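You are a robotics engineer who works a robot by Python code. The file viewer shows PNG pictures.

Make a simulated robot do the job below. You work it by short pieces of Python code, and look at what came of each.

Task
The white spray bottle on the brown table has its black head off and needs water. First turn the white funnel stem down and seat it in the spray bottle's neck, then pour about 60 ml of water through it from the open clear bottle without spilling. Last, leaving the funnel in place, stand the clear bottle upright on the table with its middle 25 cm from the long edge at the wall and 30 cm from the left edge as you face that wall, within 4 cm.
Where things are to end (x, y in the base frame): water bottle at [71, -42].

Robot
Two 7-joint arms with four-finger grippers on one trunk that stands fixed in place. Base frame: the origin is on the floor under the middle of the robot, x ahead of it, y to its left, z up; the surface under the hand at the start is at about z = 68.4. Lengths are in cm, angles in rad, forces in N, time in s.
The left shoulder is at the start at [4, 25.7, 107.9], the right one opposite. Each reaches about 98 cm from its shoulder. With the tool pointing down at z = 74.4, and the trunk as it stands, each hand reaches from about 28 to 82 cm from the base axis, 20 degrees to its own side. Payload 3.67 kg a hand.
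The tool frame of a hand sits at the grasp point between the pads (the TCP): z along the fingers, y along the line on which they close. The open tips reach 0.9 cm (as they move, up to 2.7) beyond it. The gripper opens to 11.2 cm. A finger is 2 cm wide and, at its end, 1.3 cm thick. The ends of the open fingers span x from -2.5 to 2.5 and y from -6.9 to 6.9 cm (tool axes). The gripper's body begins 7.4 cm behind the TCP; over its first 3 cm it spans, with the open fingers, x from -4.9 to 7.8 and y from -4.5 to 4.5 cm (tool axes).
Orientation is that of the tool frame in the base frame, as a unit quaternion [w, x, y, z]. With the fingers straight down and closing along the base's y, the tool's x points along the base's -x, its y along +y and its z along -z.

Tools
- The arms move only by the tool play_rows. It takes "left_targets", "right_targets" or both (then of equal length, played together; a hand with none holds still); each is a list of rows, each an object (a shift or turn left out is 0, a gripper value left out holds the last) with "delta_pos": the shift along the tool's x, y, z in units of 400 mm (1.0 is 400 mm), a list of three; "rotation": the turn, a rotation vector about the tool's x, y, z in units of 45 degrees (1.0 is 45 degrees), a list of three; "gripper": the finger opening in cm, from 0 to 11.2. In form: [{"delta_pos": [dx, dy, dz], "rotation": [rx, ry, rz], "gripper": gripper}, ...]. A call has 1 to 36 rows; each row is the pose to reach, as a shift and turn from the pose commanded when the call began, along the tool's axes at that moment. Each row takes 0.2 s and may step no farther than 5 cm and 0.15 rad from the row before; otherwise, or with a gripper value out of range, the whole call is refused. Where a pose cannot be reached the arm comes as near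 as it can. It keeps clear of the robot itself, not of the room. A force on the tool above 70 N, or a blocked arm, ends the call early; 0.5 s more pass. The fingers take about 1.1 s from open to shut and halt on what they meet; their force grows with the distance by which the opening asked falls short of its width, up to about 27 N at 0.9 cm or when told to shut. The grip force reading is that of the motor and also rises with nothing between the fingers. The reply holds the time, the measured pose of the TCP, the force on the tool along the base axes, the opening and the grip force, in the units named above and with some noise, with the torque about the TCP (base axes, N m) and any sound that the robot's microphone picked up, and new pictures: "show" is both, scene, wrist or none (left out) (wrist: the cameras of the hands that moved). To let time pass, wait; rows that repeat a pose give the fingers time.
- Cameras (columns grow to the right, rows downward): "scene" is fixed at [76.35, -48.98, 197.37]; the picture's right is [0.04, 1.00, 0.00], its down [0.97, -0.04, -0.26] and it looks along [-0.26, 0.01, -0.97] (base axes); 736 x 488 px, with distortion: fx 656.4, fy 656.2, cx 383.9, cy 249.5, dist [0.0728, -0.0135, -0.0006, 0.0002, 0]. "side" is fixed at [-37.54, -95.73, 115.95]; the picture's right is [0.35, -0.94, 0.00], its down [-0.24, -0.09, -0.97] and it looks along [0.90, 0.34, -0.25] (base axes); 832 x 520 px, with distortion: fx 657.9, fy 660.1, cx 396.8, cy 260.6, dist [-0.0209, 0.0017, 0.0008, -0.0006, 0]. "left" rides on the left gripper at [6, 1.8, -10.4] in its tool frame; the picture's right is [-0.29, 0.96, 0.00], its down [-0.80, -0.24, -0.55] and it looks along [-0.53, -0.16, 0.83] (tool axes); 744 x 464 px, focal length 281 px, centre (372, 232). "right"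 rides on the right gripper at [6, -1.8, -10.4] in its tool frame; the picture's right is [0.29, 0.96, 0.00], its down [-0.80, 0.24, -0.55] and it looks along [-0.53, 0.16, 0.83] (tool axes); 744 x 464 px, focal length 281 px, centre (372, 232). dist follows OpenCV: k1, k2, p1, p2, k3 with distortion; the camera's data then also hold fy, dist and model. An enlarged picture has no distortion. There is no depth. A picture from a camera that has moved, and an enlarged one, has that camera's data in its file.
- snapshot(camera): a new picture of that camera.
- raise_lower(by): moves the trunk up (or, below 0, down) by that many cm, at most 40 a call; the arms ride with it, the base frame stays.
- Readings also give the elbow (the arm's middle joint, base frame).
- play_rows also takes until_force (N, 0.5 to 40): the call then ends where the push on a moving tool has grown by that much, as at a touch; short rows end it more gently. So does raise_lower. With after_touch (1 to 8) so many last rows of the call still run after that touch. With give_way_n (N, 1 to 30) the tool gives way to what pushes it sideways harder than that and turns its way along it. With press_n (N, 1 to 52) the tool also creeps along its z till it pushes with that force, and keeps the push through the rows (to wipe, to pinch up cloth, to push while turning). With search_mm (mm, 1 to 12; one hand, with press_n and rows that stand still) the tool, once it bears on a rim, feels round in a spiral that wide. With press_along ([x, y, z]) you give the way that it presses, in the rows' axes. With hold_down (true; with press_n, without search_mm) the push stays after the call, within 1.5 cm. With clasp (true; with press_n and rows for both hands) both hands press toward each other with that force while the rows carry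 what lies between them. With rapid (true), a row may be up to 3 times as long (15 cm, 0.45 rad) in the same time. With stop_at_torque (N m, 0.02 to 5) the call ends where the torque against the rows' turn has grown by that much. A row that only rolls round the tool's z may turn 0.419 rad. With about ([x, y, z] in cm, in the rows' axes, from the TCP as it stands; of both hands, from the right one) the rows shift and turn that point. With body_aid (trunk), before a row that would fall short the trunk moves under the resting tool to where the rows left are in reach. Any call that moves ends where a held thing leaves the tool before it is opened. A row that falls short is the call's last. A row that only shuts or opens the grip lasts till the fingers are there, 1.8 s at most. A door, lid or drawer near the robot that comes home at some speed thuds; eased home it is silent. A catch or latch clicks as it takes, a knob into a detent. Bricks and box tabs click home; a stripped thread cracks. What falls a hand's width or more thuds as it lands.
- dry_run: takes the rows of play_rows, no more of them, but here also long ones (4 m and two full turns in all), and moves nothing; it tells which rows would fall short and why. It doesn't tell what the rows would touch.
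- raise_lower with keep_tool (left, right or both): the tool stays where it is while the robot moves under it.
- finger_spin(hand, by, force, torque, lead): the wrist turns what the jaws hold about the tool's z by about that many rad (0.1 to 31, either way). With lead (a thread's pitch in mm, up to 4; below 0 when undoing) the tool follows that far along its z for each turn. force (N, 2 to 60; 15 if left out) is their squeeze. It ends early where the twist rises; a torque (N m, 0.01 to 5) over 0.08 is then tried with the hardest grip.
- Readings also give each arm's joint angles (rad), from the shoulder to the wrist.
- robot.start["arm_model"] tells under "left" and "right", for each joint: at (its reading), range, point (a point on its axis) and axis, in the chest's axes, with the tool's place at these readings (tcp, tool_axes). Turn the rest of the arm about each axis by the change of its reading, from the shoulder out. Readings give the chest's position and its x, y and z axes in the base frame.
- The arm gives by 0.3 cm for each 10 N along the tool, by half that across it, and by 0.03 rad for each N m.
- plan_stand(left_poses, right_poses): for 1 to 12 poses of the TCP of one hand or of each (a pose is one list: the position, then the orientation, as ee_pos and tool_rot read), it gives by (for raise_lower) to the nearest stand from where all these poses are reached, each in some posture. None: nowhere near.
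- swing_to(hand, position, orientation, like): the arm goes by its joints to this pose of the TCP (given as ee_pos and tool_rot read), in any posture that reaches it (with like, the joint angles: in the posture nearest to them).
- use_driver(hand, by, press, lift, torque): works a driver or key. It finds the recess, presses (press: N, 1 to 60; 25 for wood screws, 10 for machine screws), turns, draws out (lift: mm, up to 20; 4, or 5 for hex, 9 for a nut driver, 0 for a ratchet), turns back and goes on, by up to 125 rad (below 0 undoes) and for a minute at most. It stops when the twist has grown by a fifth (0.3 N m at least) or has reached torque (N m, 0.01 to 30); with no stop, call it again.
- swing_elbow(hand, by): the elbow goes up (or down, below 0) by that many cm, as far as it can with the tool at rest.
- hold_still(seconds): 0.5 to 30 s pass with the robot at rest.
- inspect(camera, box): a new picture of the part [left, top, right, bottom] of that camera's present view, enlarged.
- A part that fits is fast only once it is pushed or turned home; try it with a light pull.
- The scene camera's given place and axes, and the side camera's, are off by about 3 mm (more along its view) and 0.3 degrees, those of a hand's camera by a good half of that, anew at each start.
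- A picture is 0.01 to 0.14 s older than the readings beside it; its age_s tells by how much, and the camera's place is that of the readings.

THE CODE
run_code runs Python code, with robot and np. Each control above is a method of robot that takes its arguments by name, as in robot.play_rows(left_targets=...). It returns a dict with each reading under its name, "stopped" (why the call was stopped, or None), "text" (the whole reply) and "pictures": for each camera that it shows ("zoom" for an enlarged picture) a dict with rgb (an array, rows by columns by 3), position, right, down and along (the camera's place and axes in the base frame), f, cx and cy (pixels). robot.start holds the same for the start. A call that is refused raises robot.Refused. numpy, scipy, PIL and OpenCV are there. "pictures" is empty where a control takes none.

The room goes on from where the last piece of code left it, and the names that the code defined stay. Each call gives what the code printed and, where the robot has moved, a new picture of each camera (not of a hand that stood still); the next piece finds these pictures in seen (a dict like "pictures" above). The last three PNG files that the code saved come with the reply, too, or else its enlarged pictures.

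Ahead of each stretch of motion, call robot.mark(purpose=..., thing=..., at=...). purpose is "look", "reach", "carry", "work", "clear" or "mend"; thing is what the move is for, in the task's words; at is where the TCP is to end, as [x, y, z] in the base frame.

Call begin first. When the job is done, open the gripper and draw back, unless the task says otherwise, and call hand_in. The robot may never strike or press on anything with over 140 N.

Request:
begin()

```text
The code runs in /workdir/runs/start0.
t: 0.0
left_ee_pos: [50.8, -1.85, 118.4]
left_tool_rot: [-0.001, 0.0, 1.0, 0.001]
left_wrist_force: [-0.7, 0.0, 0.4]
left_torque: [-0.01, -0.01, -0.02]
left_gripper_width: 11.2
left_gripper_force: 0.0
left_joint angles: [2.206, 0.269, -1.592, 1.337, -0.997, 1.841, -1.998]
left_elbow: [31.73, 31.95, 128.41]
right_ee_pos: [42.55, -52.01, 115.3]
right_tool_rot: [0.0, 0.0, 1.0, 0.001]
right_wrist_force: [0.2, 0.0, -0.3]
right_torque: [0.0, 0.01, 0.03]
right_gripper_width: 11.19
right_gripper_force: 0.1
right_joint angles: [0.14, 1.99, 0.272, 1.686, 2.058, -1.902, 0.227]
right_elbow: [4.8, -57.63, 123.52]
trunk travel left (down, up): [-19.9, 31.5]
chest position: [0.63, -0.19, 107.77]
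chest axes: [[1.0, 0.0, -0.0038], [0.0, 1.0, 0.0021], [0.0038, -0.0021, 1.0]]
at 0 s; pictures: scene, right, left, side
```

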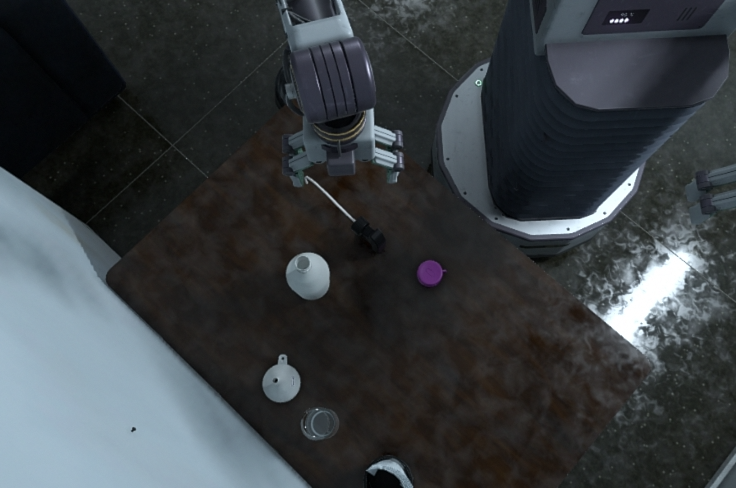

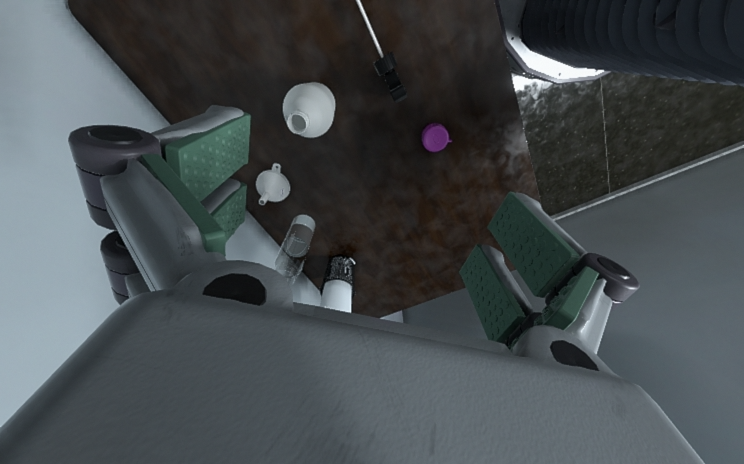

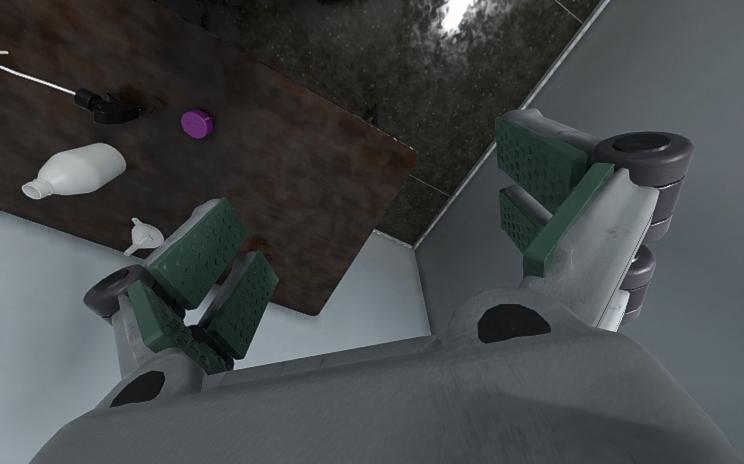

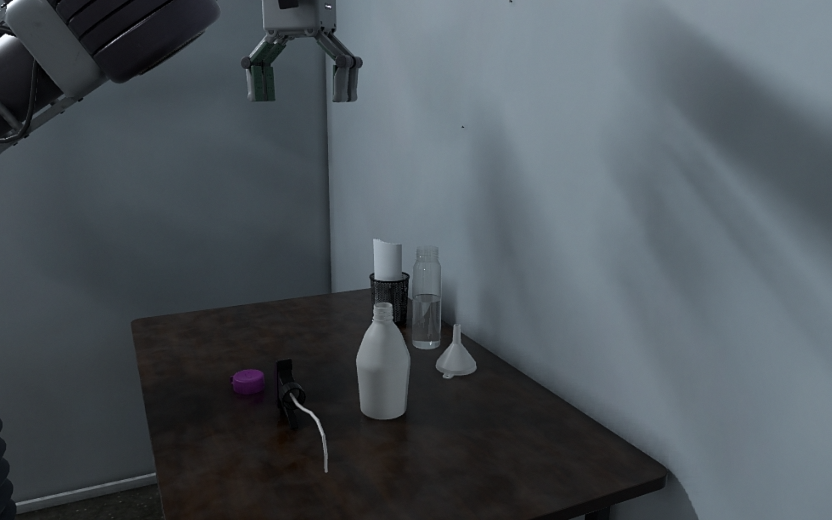

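```python
import json
print({k:v for k,v in robot.start.items() if k not in('pictures','text')})
for c,p in robot.start['pictures'].items():
    print(c,{k:v for k,v in p.items() if k!='rgb'})
from PIL import Image
Z={}
def zoom(name,cam,box):
    r=robot.inspect(camera=cam,box=box)
    p=r['pictures']['zoom']; Z[name]=p
    Image.fromarray(p['rgb']).save(name+'.png')
    print(name,p['rgb'].shape,{k:v for k,v in p.items() if k!='rgb'})
zoom('side_a','side',[335,230,515,430])
zoom('scene_a','scene',[240,335,360,455])
zoom('scene_b','scene',[265,235,355,315])
```

```text
{'stopped': None, 't': 0.0, 'left_ee_pos': [50.8, -1.85, 118.4], 'left_tool_rot': [-0.001, 0.0, 1.0, 0.001], 'left_wrist_force': [-0.7, 0.0, 0.4], 'left_torque': [-0.01, -0.01, -0.02], 'left_gripper_width': 11.2, 'left_gripper_force': 0.0, 'left_joint angles': [2.206, 0.269, -1.592, 1.337, -0.997, 1.841, -1.998], 'left_elbow': [31.73, 31.95, 128.41], 'right_ee_pos': [42.55, -52.01, 115.3], 'right_tool_rot': [0.0, 0.0, 1.0, 0.001], 'right_wrist_force': [0.2, 0.0, -0.3], 'right_torque': [0.0, 0.01, 0.03], 'right_gripper_width': 11.19, 'right_gripper_force': 0.1, 'right_joint angles': [0.14, 1.99, 0.272, 1.686, 2.058, -1.902, 0.227], 'right_elbow': [4.8, -57.63, 123.52], 'trunk travel left (down, up)': [-19.9, 31.5], 'chest position': [0.63, -0.19, 107.77], 'chest axes': [[1.0, 0.0, -0.0038], [0.0, 1.0, 0.0021], [0.0038, -0.0021, 1.0]], 'arm_model': {'left': {'at': [2.20645, 0.26913, -1.59226, 1.33762, -0.99728, 1.84115, -1.99927], 'range': [[-1.15192, 2.96706], [-0.40143, 2.56563], [-2.56563, 2.56563], [0.03491, 2.51327], [-2.86234, 2.86234], [-2.00713, 2.00713], [-3.00197, 3.00197]], 'point': [[3.59, 18.33, 0.07], [3.59, 25.88, 0.05], [11.75, 28.69, 6.11], [31.51, 32.15, 20.72], [38.87, 22.51, 25.9], [49.7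, -1.28, 33.3], [49.74, -1.29, 27.8]], 'axis': [[0.0, -1.0, 0.0021], [-0.5968, 0.0017, 0.8024], [-0.7735, -0.2671, -0.5748], [0.5921, 0.019, -0.8056], [-0.3987, 0.8757, -0.2724], [0.9095, 0.4156, 0.0048], [-0.0067, 0.0031, 1.0]], 'slides': [False, False, False, False, False, False, False], 'tcp': [49.85, -1.35, 11.15], 'tool_axes': [[-1.0, -0.0002, -0.0067], [-0.0002, 1.0, -0.0031], [0.0067, -0.0031, -1.0]]}, 'right': {'at': [0.13928, 1.98985, 0.27245, 1.68616, 2.05827, -1.90258, 0.22724], 'range': [[-1.15192, 2.96706], [-0.40143, 2.56563], [-2.56563, 2.56563], [0.03491, 2.51327], [-2.86234, 2.86234], [-2.00713, 2.00713], [-3.00197, 3.00197]], 'point': [[3.59, -17.88, 0.14], [3.59, -25.43, 0.16], [2.98, -35.05, 4.42], [4.52, -57.15, 15.61], [16.42, -57.3, 21.29], [41.39, -51.47, 30.29], [41.42, -51.48, 24.79]], 'axis': [[0.0, -1.0, 0.0021], [-0.9898, -0.0003, -0.1426], [-0.058, -0.9126, 0.4046], [-0.3917, 0.3936, 0.8316], [0.9188, 0.2146, 0.3313], [0.226, -0.9741, 0.0043], [0.0067, -0.0029, -1.0]], 'slides': [False, False, False, False, False, False, False], 'tcp': [41.53, -51.53, 8.14], 'tool_axes': [[-1.0, -0.0007, -0.0067], [-0.0007, 1.0, -0.0029], [0.0067, -0.0029, -1.0]]}}}
scene {'position': array([ 76.35, -48.98, 197.37]), 'right': array([0.0442, 0.999 , 0.    ]), 'down': array([ 0.9657, -0.0427, -0.2559]), 'along': array([-0.2557,  0.0113, -0.9667]), 'f': 656.4, 'cx': 383.9, 'cy': 249.5, 'fy': 656.2, 'dist': array([ 0.0728, -0.0135, -0.0006,  0.0002,  0.    ]), 'model': 'radial', 'age_s': 0.136}
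right {'position': array([ 36.51, -53.84, 125.59]), 'right': array([-0.2876,  0.9578,  0.0019]), 'down': array([0.7978, 0.2385, 0.5537]), 'along': array([ 0.5299,  0.1607, -0.8327]), 'f': 280.9, 'cx': 372.0, 'cy': 232.0, 'age_s': 0.117}
left {'position': array([ 44.73,  -0.16, 128.91]), 'right': array([0.2874, 0.9578, 0.002 ]), 'down': array([ 0.7971, -0.2404,  0.554 ]), 'along': array([ 0.5311, -0.1576, -0.8326]), 'f': 280.9, 'cx': 372.0, 'cy': 232.0, 'age_s': 0.136}
side {'position': array([-37.54, -95.73, 115.95]), 'right': array([ 0.3535, -0.9354,  0.    ]), 'down': array([-0.2373, -0.0897, -0.9673]), 'along': array([ 0.9048,  0.3419, -0.2537]), 'f': 657.9, 'cx': 396.8, 'cy': 260.6, 'fy': 660.1, 'dist': array([-0.0209,  0.0017,  0.0008, -0.0006,  0.    ]), 'model': 'radial', 'age_s': 0.101}
side_a (518, 832, 3) {'position': array([-37.54, -95.73, 115.95]), 'right': array([ 0.3535, -0.9354,  0.    ]), 'down': array([-0.2373, -0.0897, -0.9673]), 'along': array([ 0.9048,  0.3419, -0.2537]), 'f': 1708.5, 'cx': 342.4, 'cy': 79.2, 'age_s': 0.101}
scene_a (486, 736, 3) {'position': array([ 76.35, -48.98, 197.37]), 'right': array([0.0442, 0.999 , 0.    ]), 'down': array([ 0.9657, -0.0427, -0.2559]), 'along': array([-0.2557,  0.0113, -0.9667]), 'f': 2681.0, 'cx': 709.1, 'cy': -347.9, 'age_s': 0.136}
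scene_b (486, 736, 3) {'position': array([ 76.35, -48.98, 197.37]), 'right': array([0.0442, 0.999 , 0.    ]), 'down': array([ 0.9657, -0.0427, -0.2559]), 'along': array([-0.2557,  0.0113, -0.9667]), 'f': 3994.2, 'cx': 816.5, 'cy': 87.9, 'age_s': 0.136}
at 0 s; pictures: side_a.png, scene_a.png, scene_b.png
```

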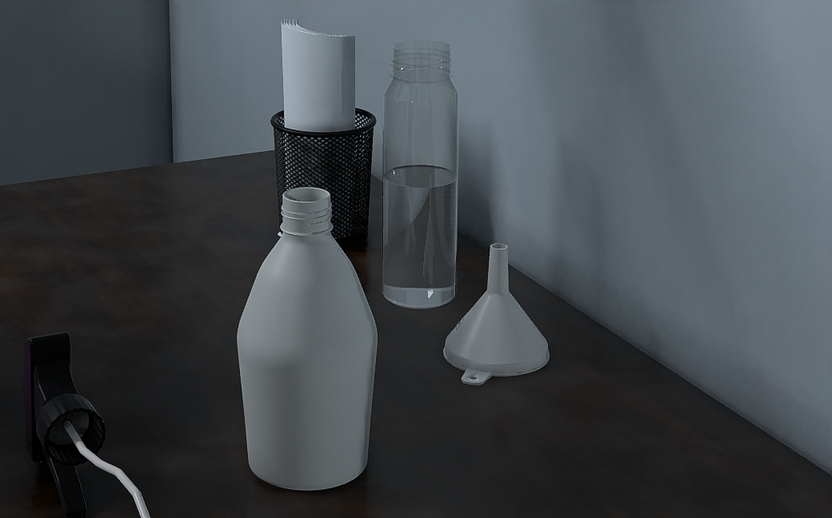

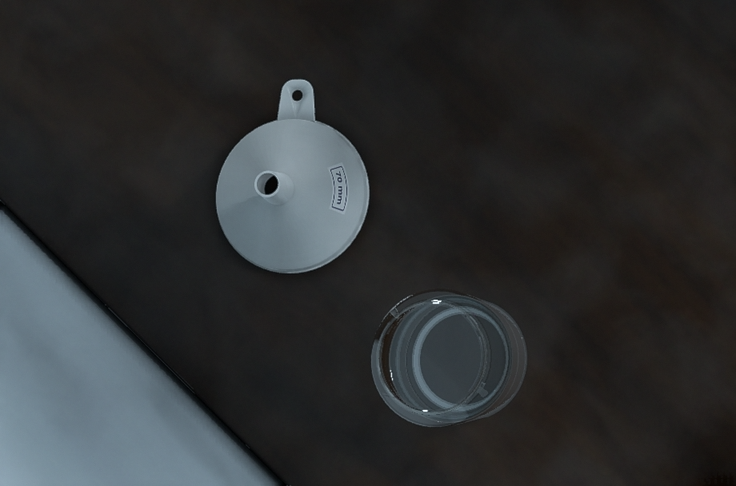

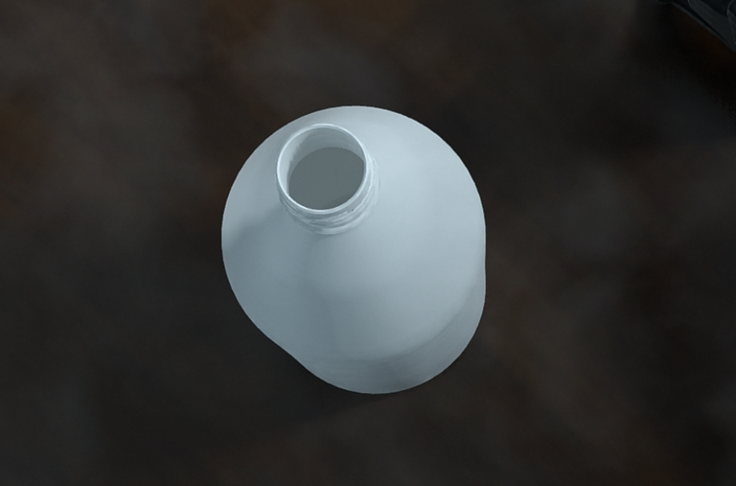

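```python
import cv2
from scipy.spatial.transform import Rotation as Rot
def ray(p,u,v):
    if 'dist' in p and p.get('dist') is not None:
        K=np.array([[p['f'],0,p['cx']],[0,p.get('fy',p['f']),p['cy']],[0,0,1]])
        xy=cv2.undistortPoints(np.array([[[u,v]]],float),K,np.array(p['dist'],float))[0,0]
    else:
        xy=((u-p['cx'])/p['f'],(v-p['cy'])/p.get('fy',p['f']))
    d=np.array(p['along'])+xy[0]*np.array(p['right'])+xy[1]*np.array(p['down'])
    return np.array(p['position'],float),d/np.linalg.norm(d)
def onz(p,u,v,z):
    o,d=ray(p,u,v); return o+d*(z-o[2])/d[2]
def proj(p,X):
    X=np.atleast_2d(np.array(X,float))-np.array(p['position'])
    c=np.stack([X@np.array(p['right']),X@np.array(p['down']),X@np.array(p['along'])],1)
    if p.get('dist') is not None:
        K=np.array([[p['f'],0,p['cx']],[0,p.get('fy',p['f']),p['cy']],[0,0,1]])
        return cv2.projectPoints(c,np.zeros(3),np.zeros(3),K,np.array(p['dist'],float))[0][:,0]
    return np.stack([p['cx']+p['f']*c[:,0]/c[:,2],p['cy']+p.get('fy',p['f'])*c[:,1]/c[:,2]],1)
def tri(*obs):
    A=np.zeros((3,3));b=np.zeros(3);R=[ray(*o) for o in obs]
    for o,d in R:
        M=np.eye(3)-np.outer(d,d);A+=M;b+=M@o
    X=np.linalg.solve(A,b)
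    return X.round(2),[round(float(np.linalg.norm(np.cross(X-o,d))),2) for o,d in R]
S=robot.start['pictures']
print('spray neck',tri((Z['side_a'],306,194),(Z['scene_b'],322,168)))
print('funnel tip',tri((Z['side_a'],499,246),(Z['scene_a'],267,183)))
print('funnel base',tri((Z['side_a'],497,356),(Z['scene_a'],293,196)),onz(Z['scene_a'],293,196,68.6))
print('tab hole',tri((Z['side_a'],475,377),(Z['scene_a'],297.5,95)))
print('bottle top',tri((Z['side_a'],422,45),(Z['scene_a'],433,358)))
for uv in [(106,277),(653,365),(308,486),(560,486),(283,113)]:
    print(uv,onz(S['scene'],*uv,68.4))
zoom('side_f','side',[420,315,495,385])
zoom('side_b','side',[395,240,460,355])
zoom('side_s','side',[345,295,425,425])
```

```text
spray neck (array([ 48.21, -61.63,  85.01]), [0.48, 0.48])
funnel tip (array([ 67.64, -67.79,  76.02]), [0.52, 0.52])
funnel base (array([ 67.73, -67.83,  68.  ]), [0.53, 0.53]) [ 67.92477393 -68.24726847  68.6       ]
tab hole (array([ 63.04, -67.58,  68.39]), [0.48, 0.48])
bottle top (array([ 75.57, -59.51,  87.4 ]), [0.42, 0.42])
(106, 277) [  45.45678984 -102.86642764   68.4       ]
(653, 365) [67.42059899  3.04817301 68.4       ]
(308, 486) [ 86.59958233 -63.41234406  68.4       ]
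(560, 486) [ 88.48596868 -17.21432154  68.4       ]
(283, 113) [ 11.09656872 -67.70762124  68.4       ]
side_f (518, 832, 3) {'position': array([-37.54, -95.73, 115.95]), 'right': array([ 0.3535, -0.9354,  0.    ]), 'down': array([-0.2373, -0.0897, -0.9673]), 'along': array([ 0.9048,  0.3419, -0.2537]), 'f': 4878.2, 'cx': -34.7, 'cy': -401.9, 'age_s': 0.101}
side_b (518, 832, 3) {'position': array([-37.54, -95.73, 115.95]), 'right': array([ 0.3535, -0.9354,  0.    ]), 'down': array([-0.2373, -0.0897, -0.9673]), 'along': array([ 0.9048,  0.3419, -0.2537]), 'f': 2972.5, 'cx': 277.0, 'cy': 92.9, 'age_s': 0.101}
side_s (518, 832, 3) {'position': array([-37.54, -95.73, 115.95]), 'right': array([ 0.3535, -0.9354,  0.    ]), 'down': array([-0.2373, -0.0897, -0.9673]), 'along': array([ 0.9048,  0.3419, -0.2537]), 'f': 2629.4, 'cx': 463.0, 'cy': -137.1, 'age_s': 0.101}
at 0 s; pictures: side_f.png, side_b.png, side_s.png
```

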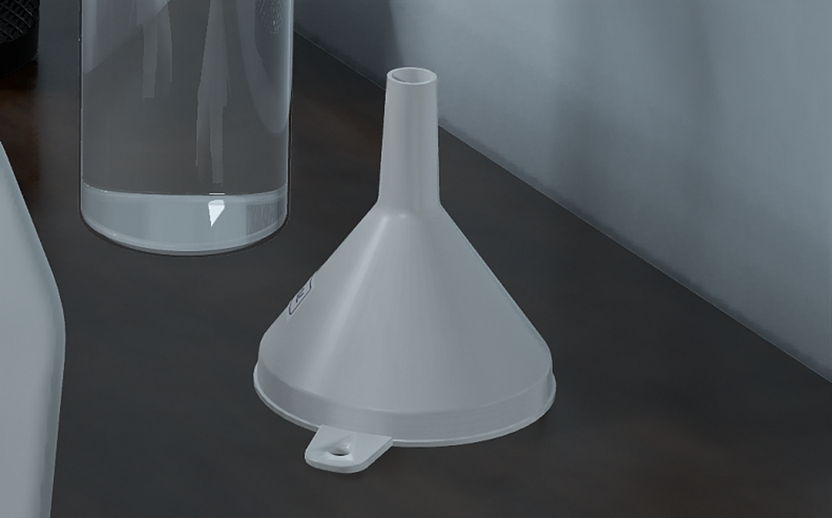

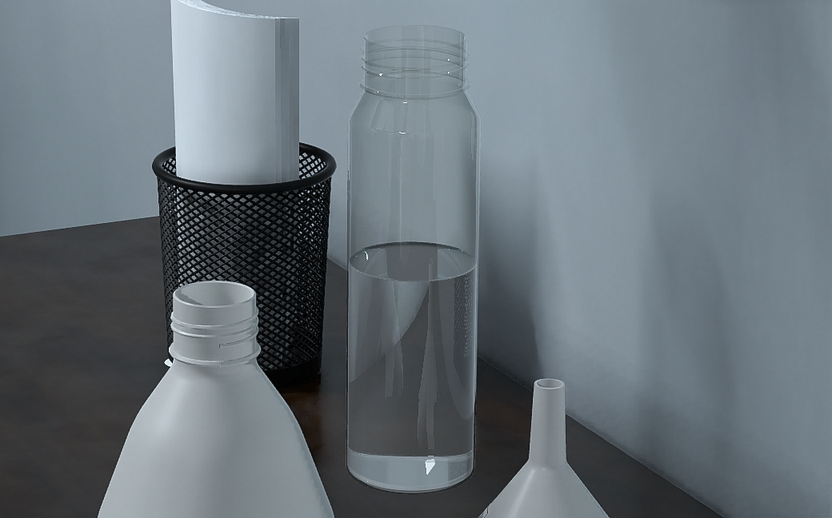

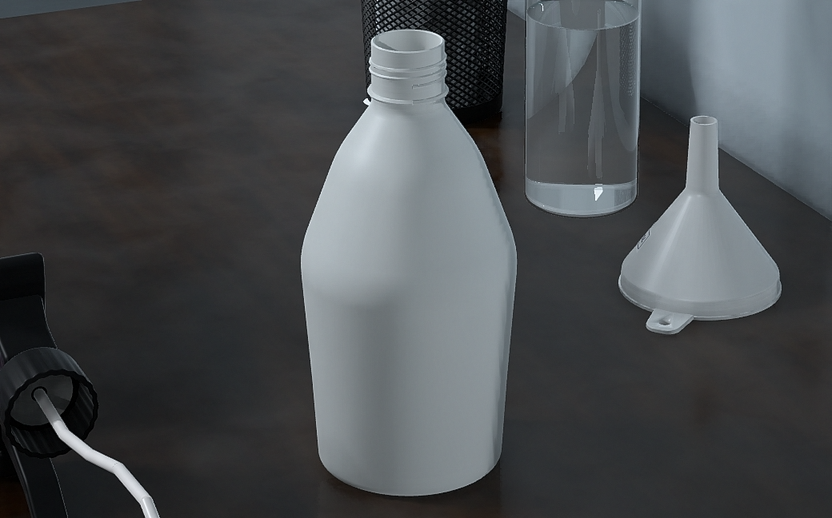

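```python
zoom('r_a','right',[235,70,375,215])
zoom('r_b','right',[245,195,375,320])
zoom('l_a','left',[10,125,180,270])
```

```text
r_a (464, 744, 3) {'position': array([ 36.51, -53.84, 125.59]), 'right': array([-0.2876,  0.9578,  0.0019]), 'down': array([0.7978, 0.2385, 0.5537]), 'along': array([ 0.5299,  0.1607, -0.8327]), 'f': 899.0, 'cx': 586.4, 'cy': 518.4, 'age_s': 0.117}
r_b (464, 744, 3) {'position': array([ 36.51, -53.84, 125.59]), 'right': array([-0.2876,  0.9578,  0.0019]), 'down': array([0.7978, 0.2385, 0.5537]), 'along': array([ 0.5299,  0.1607, -0.8327]), 'f': 1042.8, 'cx': 602.1, 'cy': 137.3, 'age_s': 0.117}
l_a (464, 744, 3) {'position': array([ 44.73,  -0.16, 128.91]), 'right': array([0.2874, 0.9578, 0.002 ]), 'down': array([ 0.7971, -0.2404,  0.554 ]), 'along': array([ 0.5311, -0.1576, -0.8326]), 'f': 899.0, 'cx': 1190.4, 'cy': 342.4, 'age_s': 0.136}
at 0 s; pictures: r_a.png, r_b.png, l_a.png
```

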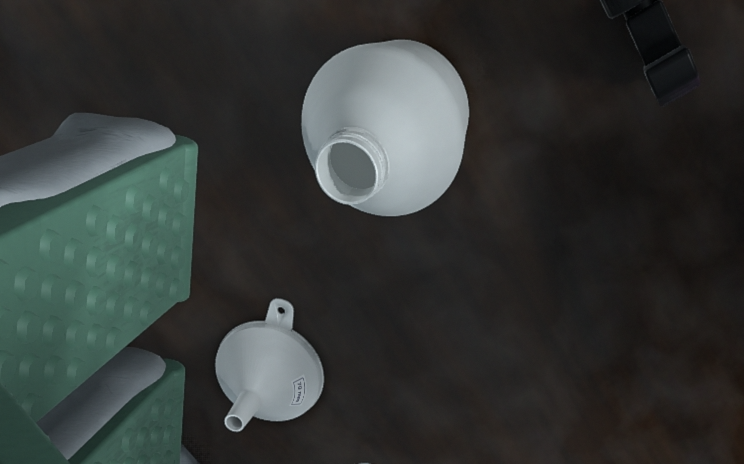

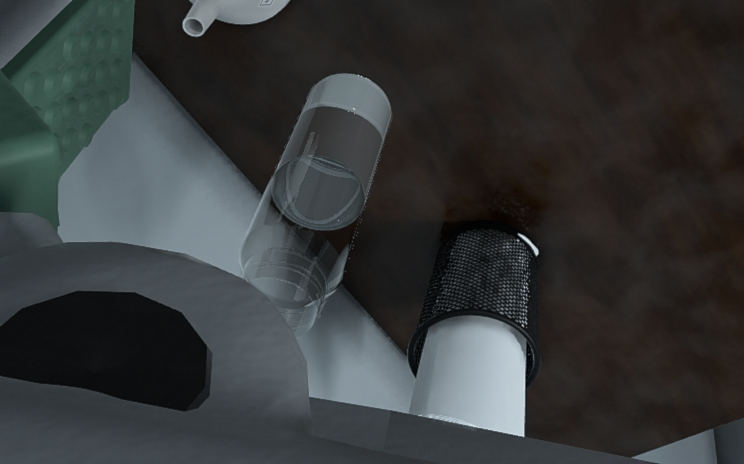

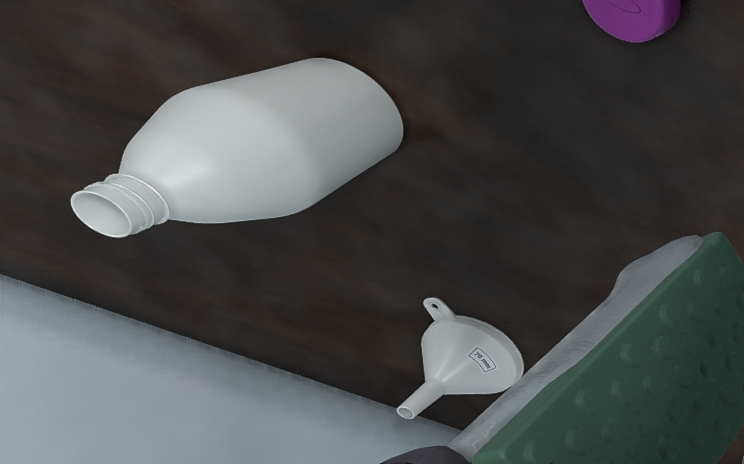

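```python
from scipy.optimize import least_squares
obs={
 'neck':[('side','side_s',408,41),('scene','scene_b',322,168),('right','r_a',347.5,170.5),('left','l_a',101.5,213.5)],
 'tip':[('side','side_f',412,75.5),('scene','scene_a',267,183),('right','r_a',233.7,423),('left','l_a',405.3,412.3)],
 'hole':[('side','side_f',340,449),('scene','scene_a',297.5,95),('right','r_a',281.3,310.7),('left','l_a',434.3,306.5)],
 'btop':[('side','side_b',414.5,35),('scene','scene_a',433,358)],
}
for k,v in obs.items():
    print(k,tri(*[(Z[n],u,w) for c,n,u,w in v]))
    if len(v)==4: print('   hands',tri(*[(Z[n],u,w) for c,n,u,w in v[2:]]))
cams=['side','scene','right','left']
def corr(p,x):
    q=dict(p);R=Rot.from_rotvec(x[3:6]).as_matrix()
    q['position']=np.array(p['position'])+x[:3]
    for k in('right','down','along'): q[k]=R@np.array(p[k])
    return q
keys=list(obs)
def res(x):
    r=[]
    for i,c in enumerate(cams):
        s=1 if i<2 else .55
        r+=list(x[6*i:6*i+3]/(.3*s))+list(x[6*i+3:6*i+6]/(.005*s))
    for j,k in enumerate(keys):
        X=x[24+3*j:27+3*j]
        for c,n,u,w in obs[k]:
            i=cams.index(c)
            r+=list((proj(corr(Z[n],x[6*i:6*i+6]),X)[0]-[u,w])/(1 if k!='btop' else 3))
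    r.append((x[24+3*2+2]-68.6)/.15)
    return np.array(r)
x0=np.r_[np.zeros(24),np.concatenate([tri(*[(Z[n],u,w) for c,n,u,w in obs[k]])[0] for k in keys])]
sol=least_squares(res,x0);cov=np.linalg.inv(sol.jac.T@sol.jac)
CX={c:sol.x[6*i:6*i+6] for i,c in enumerate(cams)}
print({c:v.round(4) for c,v in CX.items()})
for j,k in enumerate(keys): print(k,sol.x[24+3*j:27+3*j].round(2),np.sqrt(np.diag(cov))[24+3*j:27+3*j].round(2))
print(sol.fun.round(1))
```

```text
neck (array([ 48.12, -61.49,  85.01]), [0.28, 0.64, 0.44, 0.19])
   hands (array([ 47.94, -60.96,  85.56]), [0.05, 0.05])
tip (array([ 67.61, -67.64,  76.  ]), [0.37, 0.68, 0.42, 0.16])
   hands (array([ 67.27, -67.07,  76.57]), [0.08, 0.08])
hole (array([ 62.98, -67.37,  68.37]), [0.34, 0.7, 0.46, 0.15])
   hands (array([ 62.66, -66.77,  69.04]), [0.07, 0.07])
btop (array([ 75.57, -59.5 ,  87.33]), [0.45, 0.45])
{'side': array([-0.0732,  0.045 ,  0.0802,  0.001 , -0.0016, -0.0001]), 'scene': array([-0.1251,  0.1955,  0.0964,  0.0067,  0.0026,  0.001 ]), 'right': array([ 0.0313, -0.0887, -0.0019, -0.0008,  0.0001,  0.0002]), 'left': array([ 0.0287,  0.016 , -0.0959,  0.0014,  0.0002, -0.0002])}
neck [ 48.01 -61.14  85.21] [0.15 0.17 0.12]
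tip [ 67.4  -67.24  76.24] [0.18 0.18 0.14]
hole [ 62.79 -66.97  68.64] [0.18 0.19 0.14]
btop [ 75.33 -59.    87.61] [0.2  0.2  0.19]
[-0.2  0.1  0.3  0.2 -0.3 -0.  -0.4  0.7  0.3  1.3  0.5  0.2  0.2 -0.5
 -0.  -0.3  0.   0.1  0.2  0.1 -0.6  0.5  0.1 -0.1 -0.2 -0.  -0.1 -0.3
 -0.3  0.1  0.3  0.1  0.3 -0.1  0.4  0.1  0.3 -0.1 -0.2 -0.3 -0.2  0.1
 -0.2  0.3 -0.1 -0.  -0.2 -0.  -0.3  0.  -0.2  0.1  0.2]
at 0 s; pictures: none, as the robot has not moved
```

```python
def C(n):
    c={'si':'side','sc':'scene','r_':'right','l_':'left'}[n[:2]]
    return corr(Z[n],CX[c])
def prof(p,xy,u,v):
    o,d=ray(p,u,v);t=np.dot(np.array(xy)-o[:2],d[:2])/np.dot(d[:2],d[:2]);X=o+t*d
    e=X[:2]-xy
    return round(float(np.sign(np.dot(e,p['right'][:2]))*np.linalg.norm(e)),2),round(float(X[2]),2)
F=np.array([67.4,-67.24]);B=np.array([75.33,-59.0]);N=np.array([48.01,-61.14])
print('funnel');
for uv in [(387,76),(437,76),(378,200),(440,200),(259,347),(552,355),(258,366),(553,372),(253,378),(556,385)]: print(uv,prof(C('side_f'),F,*uv))
print('bottle')
for uv in [(364,35),(465,36),(363,88),(464,92),(349,122),(480,125),(349,261),(478,263),(346,463),(475,467)]: print(uv,prof(C('side_b'),B,*uv))
print('spray')
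for uv in [(371,41),(445,41),(367,92),(448,92),(301,260),(517,260),(318,450),(501,452)]: print(uv,prof(C('side_s'),N,*uv))
sc=corr(S['scene'],CX['scene']);sd=corr(S['side'],CX['side']);lf=corr(S['left'],CX['left']);rt=corr(S['right'],CX['right'])
print('wall edge',onz(C('scene_a'),0,203,68.4),onz(C('scene_a'),285,485,68.4),onz(sc,106,279,68.4))
print('corners',onz(sc,654,365,68.4),onz(lf,316,317,68.4),onz(lf,418,153,68.4))
print('pencup',tri((sd,390,276),(rt,338,285)),onz(C('r_b'),492,255,68.4),onz(sc,386,478,68.4))
print('cap',onz(sc,430,273,71),'head',onz(sc,370,235,70),onz(sc,307,178,69))
AM=robot.start['arm_model']
```

```text
funnel
(387, 76) (-0.59, 76.2)
(437, 76) (0.58, 76.24)
(378, 200) (-0.74, 73.07)
(440, 200) (0.73, 73.13)
(259, 347) (-3.5, 69.25)
(552, 355) (3.47, 69.34)
(258, 366) (-3.51, 68.76)
(553, 372) (3.51, 68.9)
(253, 378) (-3.63, 68.45)
(556, 385) (3.59, 68.57)
bottle
(364, 35) (-2.04, 87.6)
(465, 36) (2.1, 87.6)
(363, 88) (-2.06, 85.35)
(464, 92) (2.1, 85.23)
(349, 122) (-2.63, 83.89)
(480, 125) (2.78, 83.83)
(349, 261) (-2.6, 77.86)
(478, 263) (2.79, 77.86)
(346, 463) (-2.68, 68.83)
(475, 467) (2.82, 68.75)
spray
(371, 41) (-1.35, 85.23)
(445, 41) (1.38, 85.21)
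(367, 92) (-1.52, 83.24)
(448, 92) (1.49, 83.21)
(301, 260) (-4.07, 76.63)
(517, 260) (4.08, 76.55)
(318, 450) (-3.54, 68.75)
(501, 452) (3.5, 68.58)
wall edge [ 67.20304434 -81.01954041  68.4       ] [ 80.50734936 -67.63540753  68.4       ] [  45.49862969 -101.73793973   68.4       ]
corners [66.88247097  4.47700941 68.4       ] [109.59146643 -38.28116847  68.4       ] [66.39394073  4.02678386 68.4       ]
pencup (array([ 82.4 , -48.51,  79.12]), [0.34, 0.34]) [ 84.79672754 -47.54692237  68.4       ] [ 85.43915125 -47.95108169  68.4       ]
cap [ 47.59822425 -37.60038606  71.        ] head [ 38.99962178 -49.15144856  70.        ] [ 25.82533849 -61.78203751  69.        ]
at 0 s; pictures: none, as the robot has not moved
```

```python
zoom('side_g','side',[225,0,385,115])
zoom('scene_g','scene',[255,0,425,200])
zoom('side_arm','side',[0,0,260,170])
```

```text
side_g (518, 832, 3) {'position': array([-37.54, -95.73, 115.95]), 'right': array([ 0.3535, -0.9354,  0.    ]), 'down': array([-0.2373, -0.0897, -0.9673]), 'along': array([ 0.9048,  0.3419, -0.2537]), 'f': 2946.2, 'cx': 828.8, 'cy': 1169.3, 'age_s': 0.101}
scene_g (486, 736, 3) {'position': array([ 76.35, -48.98, 197.37]), 'right': array([0.0442, 0.999 , 0.    ]), 'down': array([ 0.9657, -0.0427, -0.2559]), 'along': array([-0.2557,  0.0113, -0.9667]), 'f': 1616.9, 'cx': 475.6, 'cy': 607.9, 'age_s': 0.136}
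side_arm (518, 832, 3) {'position': array([-37.54, -95.73, 115.95]), 'right': array([ 0.3535, -0.9354,  0.    ]), 'down': array([-0.2373, -0.0897, -0.9673]), 'along': array([ 0.9048,  0.3419, -0.2537]), 'f': 1979.2, 'cx': 1224.7, 'cy': 790.3, 'age_s': 0.101}
at 0 s; pictures: side_g.png, scene_g.png, side_arm.png
```

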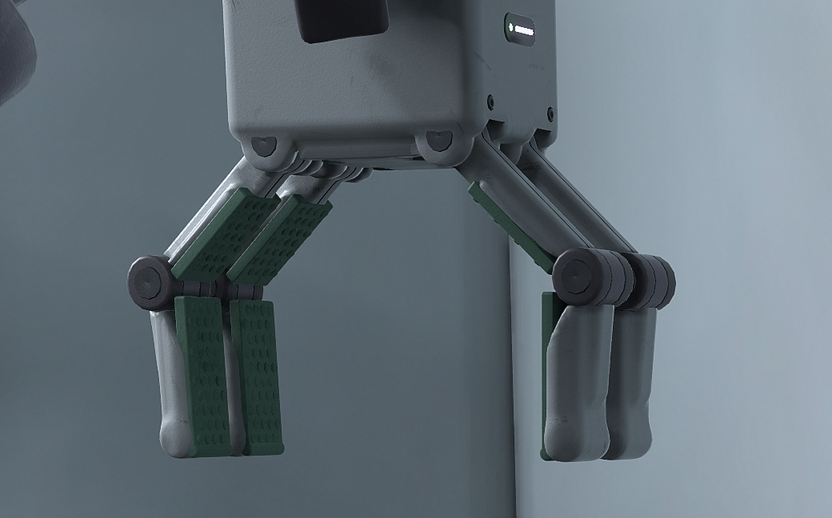

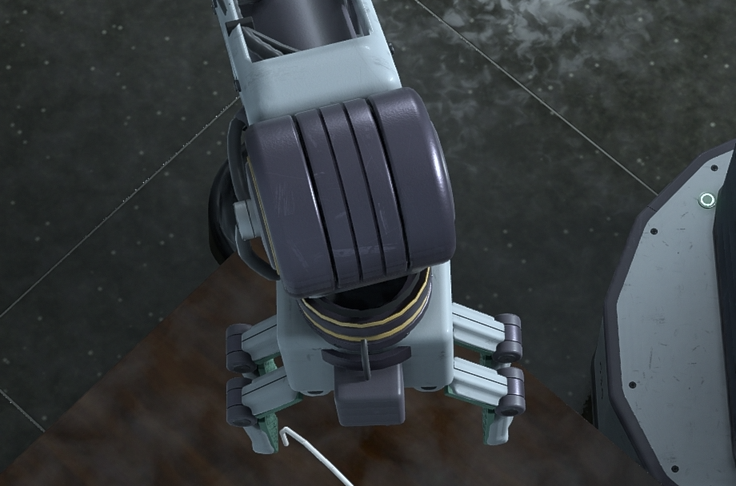

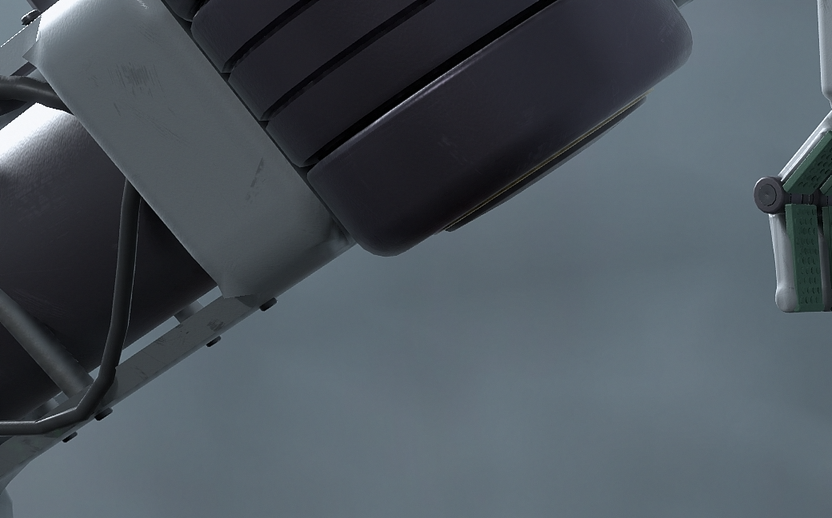

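```python
def q2R(q): return Rot.from_quat([q[1],q[2],q[3],q[0]]).as_matrix()
def R2q(R):
    q=Rot.from_matrix(R).as_quat(); return [float(q[3]),float(q[0]),float(q[1]),float(q[2])]
st=robot.start
pl=np.array(st['left_ee_pos']);Rl=q2R(st['left_tool_rot'])
def intool(p,u,v,ax,val,P=pl,R=Rl):
    o,d=ray(p,u,v);o=R.T@(o-P);d=R.T@d
    return (o+d*(val-o[ax])/d[ax]).round(2)
g=C('side_g')
for uv in [(264,145),(438,141),(147,284),(574,276),(195,457),(543,459),(186,297),(543,293)]: print(uv,intool(g,*uv,0,2.5))
for uv in [(195,457),(231,456),(253,455),(284,453),(186,297),(222,299),(243,301),(274,302)]: print(uv,intool(g,*uv,1,5.6))
for uv in [(478,120),(557,135)]: print(uv,intool(g,*uv,1,-4.2))
# kinematics
A=AM['right'];Q0=np.array(A['at']);RNG=np.array(A['range']);PT=np.array(A['point']);AX=np.array(A['axis']);AX/=np.linalg.norm(AX,axis=1)[:,None]
CH=np.array(st['chest position']);CR=np.array(st['chest axes']).T
def rod(a,t):
    K=np.array([[0,-a[2],a[1]],[a[2],0,-a[0]],[-a[1],a[0],0]]);return np.eye(3)+np.sin(t)*K+(1-np.cos(t))*K@K
def fk(q,dz=0):
    R=CR.copy();t=CH+np.array([0,0,dz]);pts=[];axs=[]
    for i in range(7):
        pts.append(R@PT[i]+t);axs.append(R@AX[i])
        Ri=rod(AX[i],q[i]-Q0[i]);t=t+R@(PT[i]-Ri@PT[i]);R=R@Ri
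    return R@np.array(A['tcp'])+t,R@np.array(A['tool_axes']).T,np.array(pts),np.array(axs)
p,R,pts,axs=fk(Q0);print(p,R.round(3),pts.round(1))
```

```text
(264, 145) [  2.5  -42.21  -5.62]
(438, 141) [  2.5  -48.41  -5.57]
(147, 284) [  2.5  -37.61  -1.45]
(574, 276) [  2.5  -52.98  -1.51]
(195, 457) [  2.5  -39.1    4.02]
(543, 459) [  2.5  -51.79   3.99]
(186, 297) [  2.5  -39.06  -1.03]
(543, 293) [  2.5  -51.91  -1.02]
(195, 457) [-67.64   5.6    5.38]
(231, 456) [-71.65   5.6    5.38]
(253, 455) [-74.18   5.6    5.36]
(284, 453) [-77.86   5.6    5.28]
(186, 297) [-67.54   5.6   -3.79]
(222, 299) [-71.47   5.6   -3.8 ]
(243, 301) [-73.83   5.6   -3.76]
(274, 302) [-77.44   5.6   -3.82]
(478, 120) [-86.52  -4.2  -14.96]
(557, 135) [-97.85  -4.2  -14.98]
[ 42.190932 -51.737094 115.643973] [[-1.    -0.001  0.003]
 [-0.001  1.    -0.001]
 [-0.003 -0.001 -1.   ]] [[  4.2 -18.1 107.9]
 [  4.2 -25.6 107.9]
 [  3.6 -35.2 112.1]
 [  5.2 -57.4 123.2]
 [ 17.1 -57.5 128.9]
 [ 42.1 -51.7 137.8]
 [ 42.1 -51.7 132.3]]
at 0 s; pictures: none, as the robot has not moved
```

```python
pr=np.array(st['right_ee_pos']);Rr=q2R(st['right_tool_rot'])
for uv in [(264,145),(438,141),(147,284),(574,276),(195,457),(543,459),(186,297),(543,293)]: print(uv,intool(g,*uv,0,2.5,pr,Rr))
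for uv in [(195,457),(231,456),(253,455),(284,453),(186,297),(222,299),(243,301),(274,302)]: print(uv,intool(g,*uv,1,5.6,pr,Rr))
for uv in [(478,120),(557,135)]: print(uv,intool(g,*uv,1,-4.2,pr,Rr))
# fingertip corners by the hand camera
for uv in [(198,142),(189,298),(184,361)]: print(uv,intool(Z['r_a'],*uv,1,-5.6,pr,Rr))
zoom('r_f1','right',[60,95,300,300])
zoom('r_f2','right',[440,180,660,370])
```

```text
(264, 145) [ 2.5   2.99 -7.88]
(438, 141) [ 2.5  -2.61 -7.83]
(147, 284) [ 2.5   7.16 -4.11]
(574, 276) [ 2.5  -6.74 -4.16]
(195, 457) [2.5  5.82 0.84]
(543, 459) [ 2.5  -5.65  0.81]
(186, 297) [ 2.5   5.84 -3.72]
(543, 293) [ 2.5  -5.77 -3.71]
(195, 457) [2.84 5.6  0.83]
(231, 456) [0.86 5.6  0.84]
(253, 455) [-0.4   5.6   0.83]
(284, 453) [-2.22  5.6   0.8 ]
(186, 297) [ 2.88  5.6  -3.71]
(222, 299) [ 0.94  5.6  -3.71]
(243, 301) [-0.24  5.6  -3.69]
(274, 302) [-2.02  5.6  -3.71]
(478, 120) [ 3.12 -4.2  -8.29]
(557, 135) [-1.87 -4.2  -8.29]
(198, 142) [ 2.62 -5.6   1.07]
(189, 298) [ 0.63 -5.6   1.07]
(184, 361) [-0.27 -5.6   1.02]
r_f1 (464, 744, 3) {'position': array([ 36.51, -53.84, 125.59]), 'right': array([-0.2876,  0.9578,  0.0019]), 'down': array([0.7978, 0.2385, 0.5537]), 'along': array([ 0.5299,  0.1607, -0.8327]), 'f': 635.9, 'cx': 806.6, 'cy': 310.1, 'age_s': 0.117}
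r_f2 (464, 744, 3) {'position': array([ 36.51, -53.84, 125.59]), 'right': array([-0.2876,  0.9578,  0.0019]), 'down': array([0.7978, 0.2385, 0.5537]), 'along': array([ 0.5299,  0.1607, -0.8327]), 'f': 686.1, 'cx': -62.7, 'cy': 127.0, 'age_s': 0.117}
at 0 s; pictures: r_f1.png, r_f2.png
```

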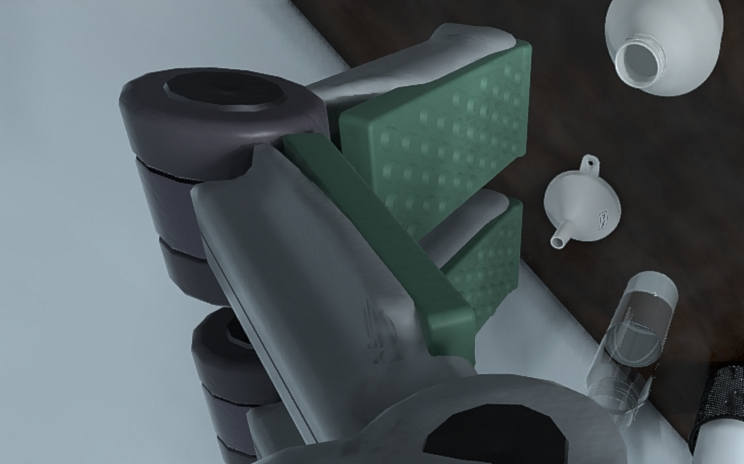

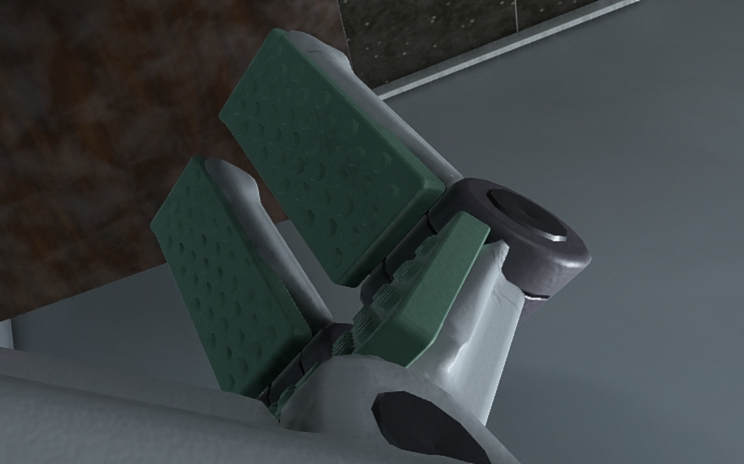

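```python
def tipz(w): return 0.9-3.72+np.sqrt(5.54**2-(w/2-1.5)**2)
def toolR(az,pitch,roll=0):
    # az: heading of tool z (deg), pitch: below horizontal (deg), roll 0 = camera up
    a,p=np.radians([az,pitch]);z=np.array([np.cos(a)*np.cos(p),np.sin(a)*np.cos(p),-np.sin(p)])
    x=np.array([np.cos(a)*np.sin(p),np.sin(a)*np.sin(p),np.cos(p)]);y=np.cross(z,x)
    return np.stack([x,y,z],1)@rod([0,0,1],np.radians(roll))
def ik(P,Rt,q0,dz=0,it=100,null=0.0):
    q=np.array(q0,float)
    for _ in range(it):
        p,R,pts,axs=fk(q,dz)
        e=np.r_[(P-p)/30,Rot.from_matrix(Rt@R.T).as_rotvec()]
        if np.linalg.norm(e)<1e-4: break
        J=np.vstack([np.cross(axs,p-pts).T/30,axs.T])
        dq=J.T@np.linalg.solve(J@J.T+1e-3*np.eye(6),e)
        m=np.abs(dq).max()
        if m>.3: dq*=.3/m
        q=np.clip(q+dq,RNG[:,0]+.03,RNG[:,1]-.03)
    return q,np.linalg.norm(e)
def rows_from(P0,R0,poses):
    out=[]
    for t in poses:
        P,R=t[0],t[1]
        r={'delta_pos':list(map(float,R0.T@(np.array(P)-P0)/40)),'rotation':list(map(float,Rot.from_matrix(R0.T@R).as_rotvec()/(np.pi/4)))}
        if len(t)>2 and t[2] is not None: r['gripper']=float(t[2])
        out.append(r)
    return out
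ZT=68.4
def pick_pose(az,al=17,beyond=0.85,h=0.12,F=F):
    R=toolR(az,al);d=np.array([np.cos(np.radians(az)),np.sin(np.radians(az)),0])
    corner=np.r_[F,ZT+h]+beyond*d
    return corner-R@np.array([-2.5,0,tipz(7)]),R
rng=np.random.default_rng(0)
def sols(P,R,n=60,dz=0):
    o=[]
    for _ in range(n):
        q,e=ik(P,R,RNG[:,0]+rng.random(7)*(RNG[:,1]-RNG[:,0]),dz)
        if e<1e-3: o.append(q)
    o.sort(key=lambda q:fk(q,dz)[2][3][2]);return o
Pp,Rp=pick_pose(-57);print(Pp)
for q in sols(Pp,Rp): print(q.round(2),fk(q)[2][3].round(0))
r=robot.dry_run(right_targets=rows_from(pr,Rr,[(Pp+[0,0,20],toolR(-57,60,90)),(Pp,Rp)]));print(r)
r=robot.dry_run(right_targets=rows_from(pr,Rr,[(Pp+[0,0,20],toolR(-57,60,-90)),(Pp,Rp)]));print(r)
```

```text
[ 67.03893919 -66.6840151   71.59678034]
[0.36 0.14 0.42 1.3  2.2  0.68 0.96] [ 19. -32.  77.]
[0.28 0.48 0.02 1.3  2.45 0.91 1.26] [ 16. -42.  79.]
[ 0.65 -0.2   0.98  1.3   1.97  0.33  0.57] [ 27. -21.  81.]
[ 0.36  0.79 -0.41  1.3   2.7   1.07  1.55] [ 16. -50.  85.]
[ 0.37  0.81 -0.43  1.3  -0.43 -1.07 -1.58] [ 16. -50.  85.]
[ 0.86 -0.3   1.3   1.3  -1.13 -0.15 -2.91] [ 31. -18.  86.]
[ 0.88 -0.3   1.33  1.3  -1.1  -0.13 -2.97] [ 31. -18.  87.]
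[ 0.89 -0.31  1.35  1.3   2.05  0.13  0.14] [ 31. -18.  87.]
[ 0.96 -0.32  1.44  1.3  -0.86 -0.08  2.97] [ 33. -18.  88.]
[ 0.96 -0.32  1.44  1.3  -0.86 -0.08  2.97] [ 33. -18.  88.]
[ 0.96 -0.32  1.44  1.3  -0.86 -0.08  2.97] [ 33. -18.  88.]
[ 0.96 -0.32  1.44  1.3  -0.86 -0.08  2.97] [ 33. -18.  88.]
[ 0.48  0.92 -0.68  1.3   2.83  1.11  1.69] [ 17. -52.  89.]
[ 0.48  0.92 -0.68  1.3   2.83  1.11  1.69] [ 17. -52.  89.]
[ 0.48  0.92 -0.68  1.3   2.83  1.11  1.69] [ 17. -52.  89.]
[ 0.99 -0.32  1.49  1.3  -0.62 -0.06  2.7 ] [ 33. -18.  89.]
[ 0.52  0.95 -0.76  1.3  -0.28 -1.12 -1.42] [ 17. -53.  90.]
[ 1.01 -0.32  1.53  1.3   2.83  0.05 -0.79] [ 33. -18.  90.]
[ 1.01 -0.32  1.53  1.3   2.83  0.05 -0.79] [ 33. -18.  90.]
[ 1.01 -0.32  1.53  1.3   2.83  0.05 -0.79] [ 33. -18.  90.]
[ 1.01 -0.32  1.53  1.3   2.83  0.05 -0.79] [ 33. -18.  90.]
[ 1.02 -0.32  1.53  1.3  -0.23 -0.05  2.27] [ 34. -18.  90.]
[ 1.02 -0.32  1.53  1.3  -0.21 -0.05  2.25] [ 34. -18.  90.]
[ 1.04 -0.32  1.56  1.3   0.07 -0.05  1.95] [ 34. -18.  90.]
[ 1.05 -0.32  1.58  1.3  -2.83  0.05 -1.46] [ 34. -18.  91.]
[ 1.05 -0.32  1.58  1.3  -2.83  0.05 -1.46] [ 34. -18.  91.]
[ 1.06 -0.32  1.6   1.3  -2.7   0.05 -1.6 ] [ 34. -18.  91.]
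[ 0.6   0.99 -0.89  1.3  -0.23 -1.14 -1.37] [ 18. -54.  91.]
[ 1.09 -0.32  1.64  1.3   0.73 -0.07  1.22] [ 35. -18.  92.]
[ 1.1  -0.32  1.64  1.3  -2.39  0.07 -1.95] [ 35. -18.  92.]
[ 1.12 -0.32  1.67  1.3  -2.25  0.08 -2.11] [ 35. -18.  92.]
[ 1.12 -0.32  1.68  1.3   0.91 -0.09  1.01] [ 35. -18.  93.]
[ 1.22 -0.3   1.82  1.3  -2.    0.16 -2.49] [ 36. -18.  95.]
[ 1.28 -0.28  1.92  1.3   1.18 -0.21  0.52] [ 37. -19.  97.]
[ 1.32  1.04 -1.98  1.3   0.12 -1.16 -1.  ] [ 24. -54. 102.]
[ 1.56 -0.11  2.36  1.3  -2.04  0.47 -2.97] [ 39. -24. 105.]
[ 1.63  0.91 -2.5   1.3  -2.83  1.11  2.35] [ 28. -52. 107.]
[ 1.63  0.91 -2.5   1.3  -2.83  1.11  2.35] [ 28. -52. 107.]
[ 1.63  0.91 -2.5   1.3  -2.83  1.11  2.35] [ 28. -52. 107.]
[ 1.63  0.91 -2.5   1.3  -2.83  1.11  2.35] [ 28. -52. 107.]
[ 1.64  0.9  -2.52  1.3   0.32 -1.11 -0.78] [ 28. -52. 107.]
[ 1.64  0.9  -2.52  1.3   0.32 -1.11 -0.78] [ 28. -52. 107.]
[ 1.65  0.    2.54  1.3   1.02 -0.58  0.05] [ 39. -27. 108.]
{'stopped': None, 'text': 'right hand would fall short: row 2 (row 2: joint 1, 2 at its end (1 is at the shoulder); short by 4.8 cm and 0.401 rad; another posture of the arm reaches the last pose; with body_aid the robot looks for a place from which the rows are in reach)', 'right hand would fall short': 'row 2 (row 2: joint 1, 2 at its end (1 is at the shoulder); short by 4.8 cm and 0.401 rad; another posture of the arm reaches the last pose; with body_aid the robot looks for a place from which the rows are in reach)', 'pictures': {}}
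{'stopped': None, 'text': 'right hand would fall short: row 2 (row 2: joint 1, 2 at its end (1 is at the shoulder); short by 11.7 cm and 2.793 rad; another posture of the arm reaches the last pose; with body_aid the robot looks for a place from which the rows are in reach)', 'right hand would fall short': 'row 2 (row 2: joint 1, 2 at its end (1 is at the shoulder); short by 11.7 cm and 2.793 rad; another posture of the arm reaches the last pose; with body_aid the robot looks for a place from which the rows are in reach)', 'pictures': {}}
at 0 s; pictures: scene, side
```

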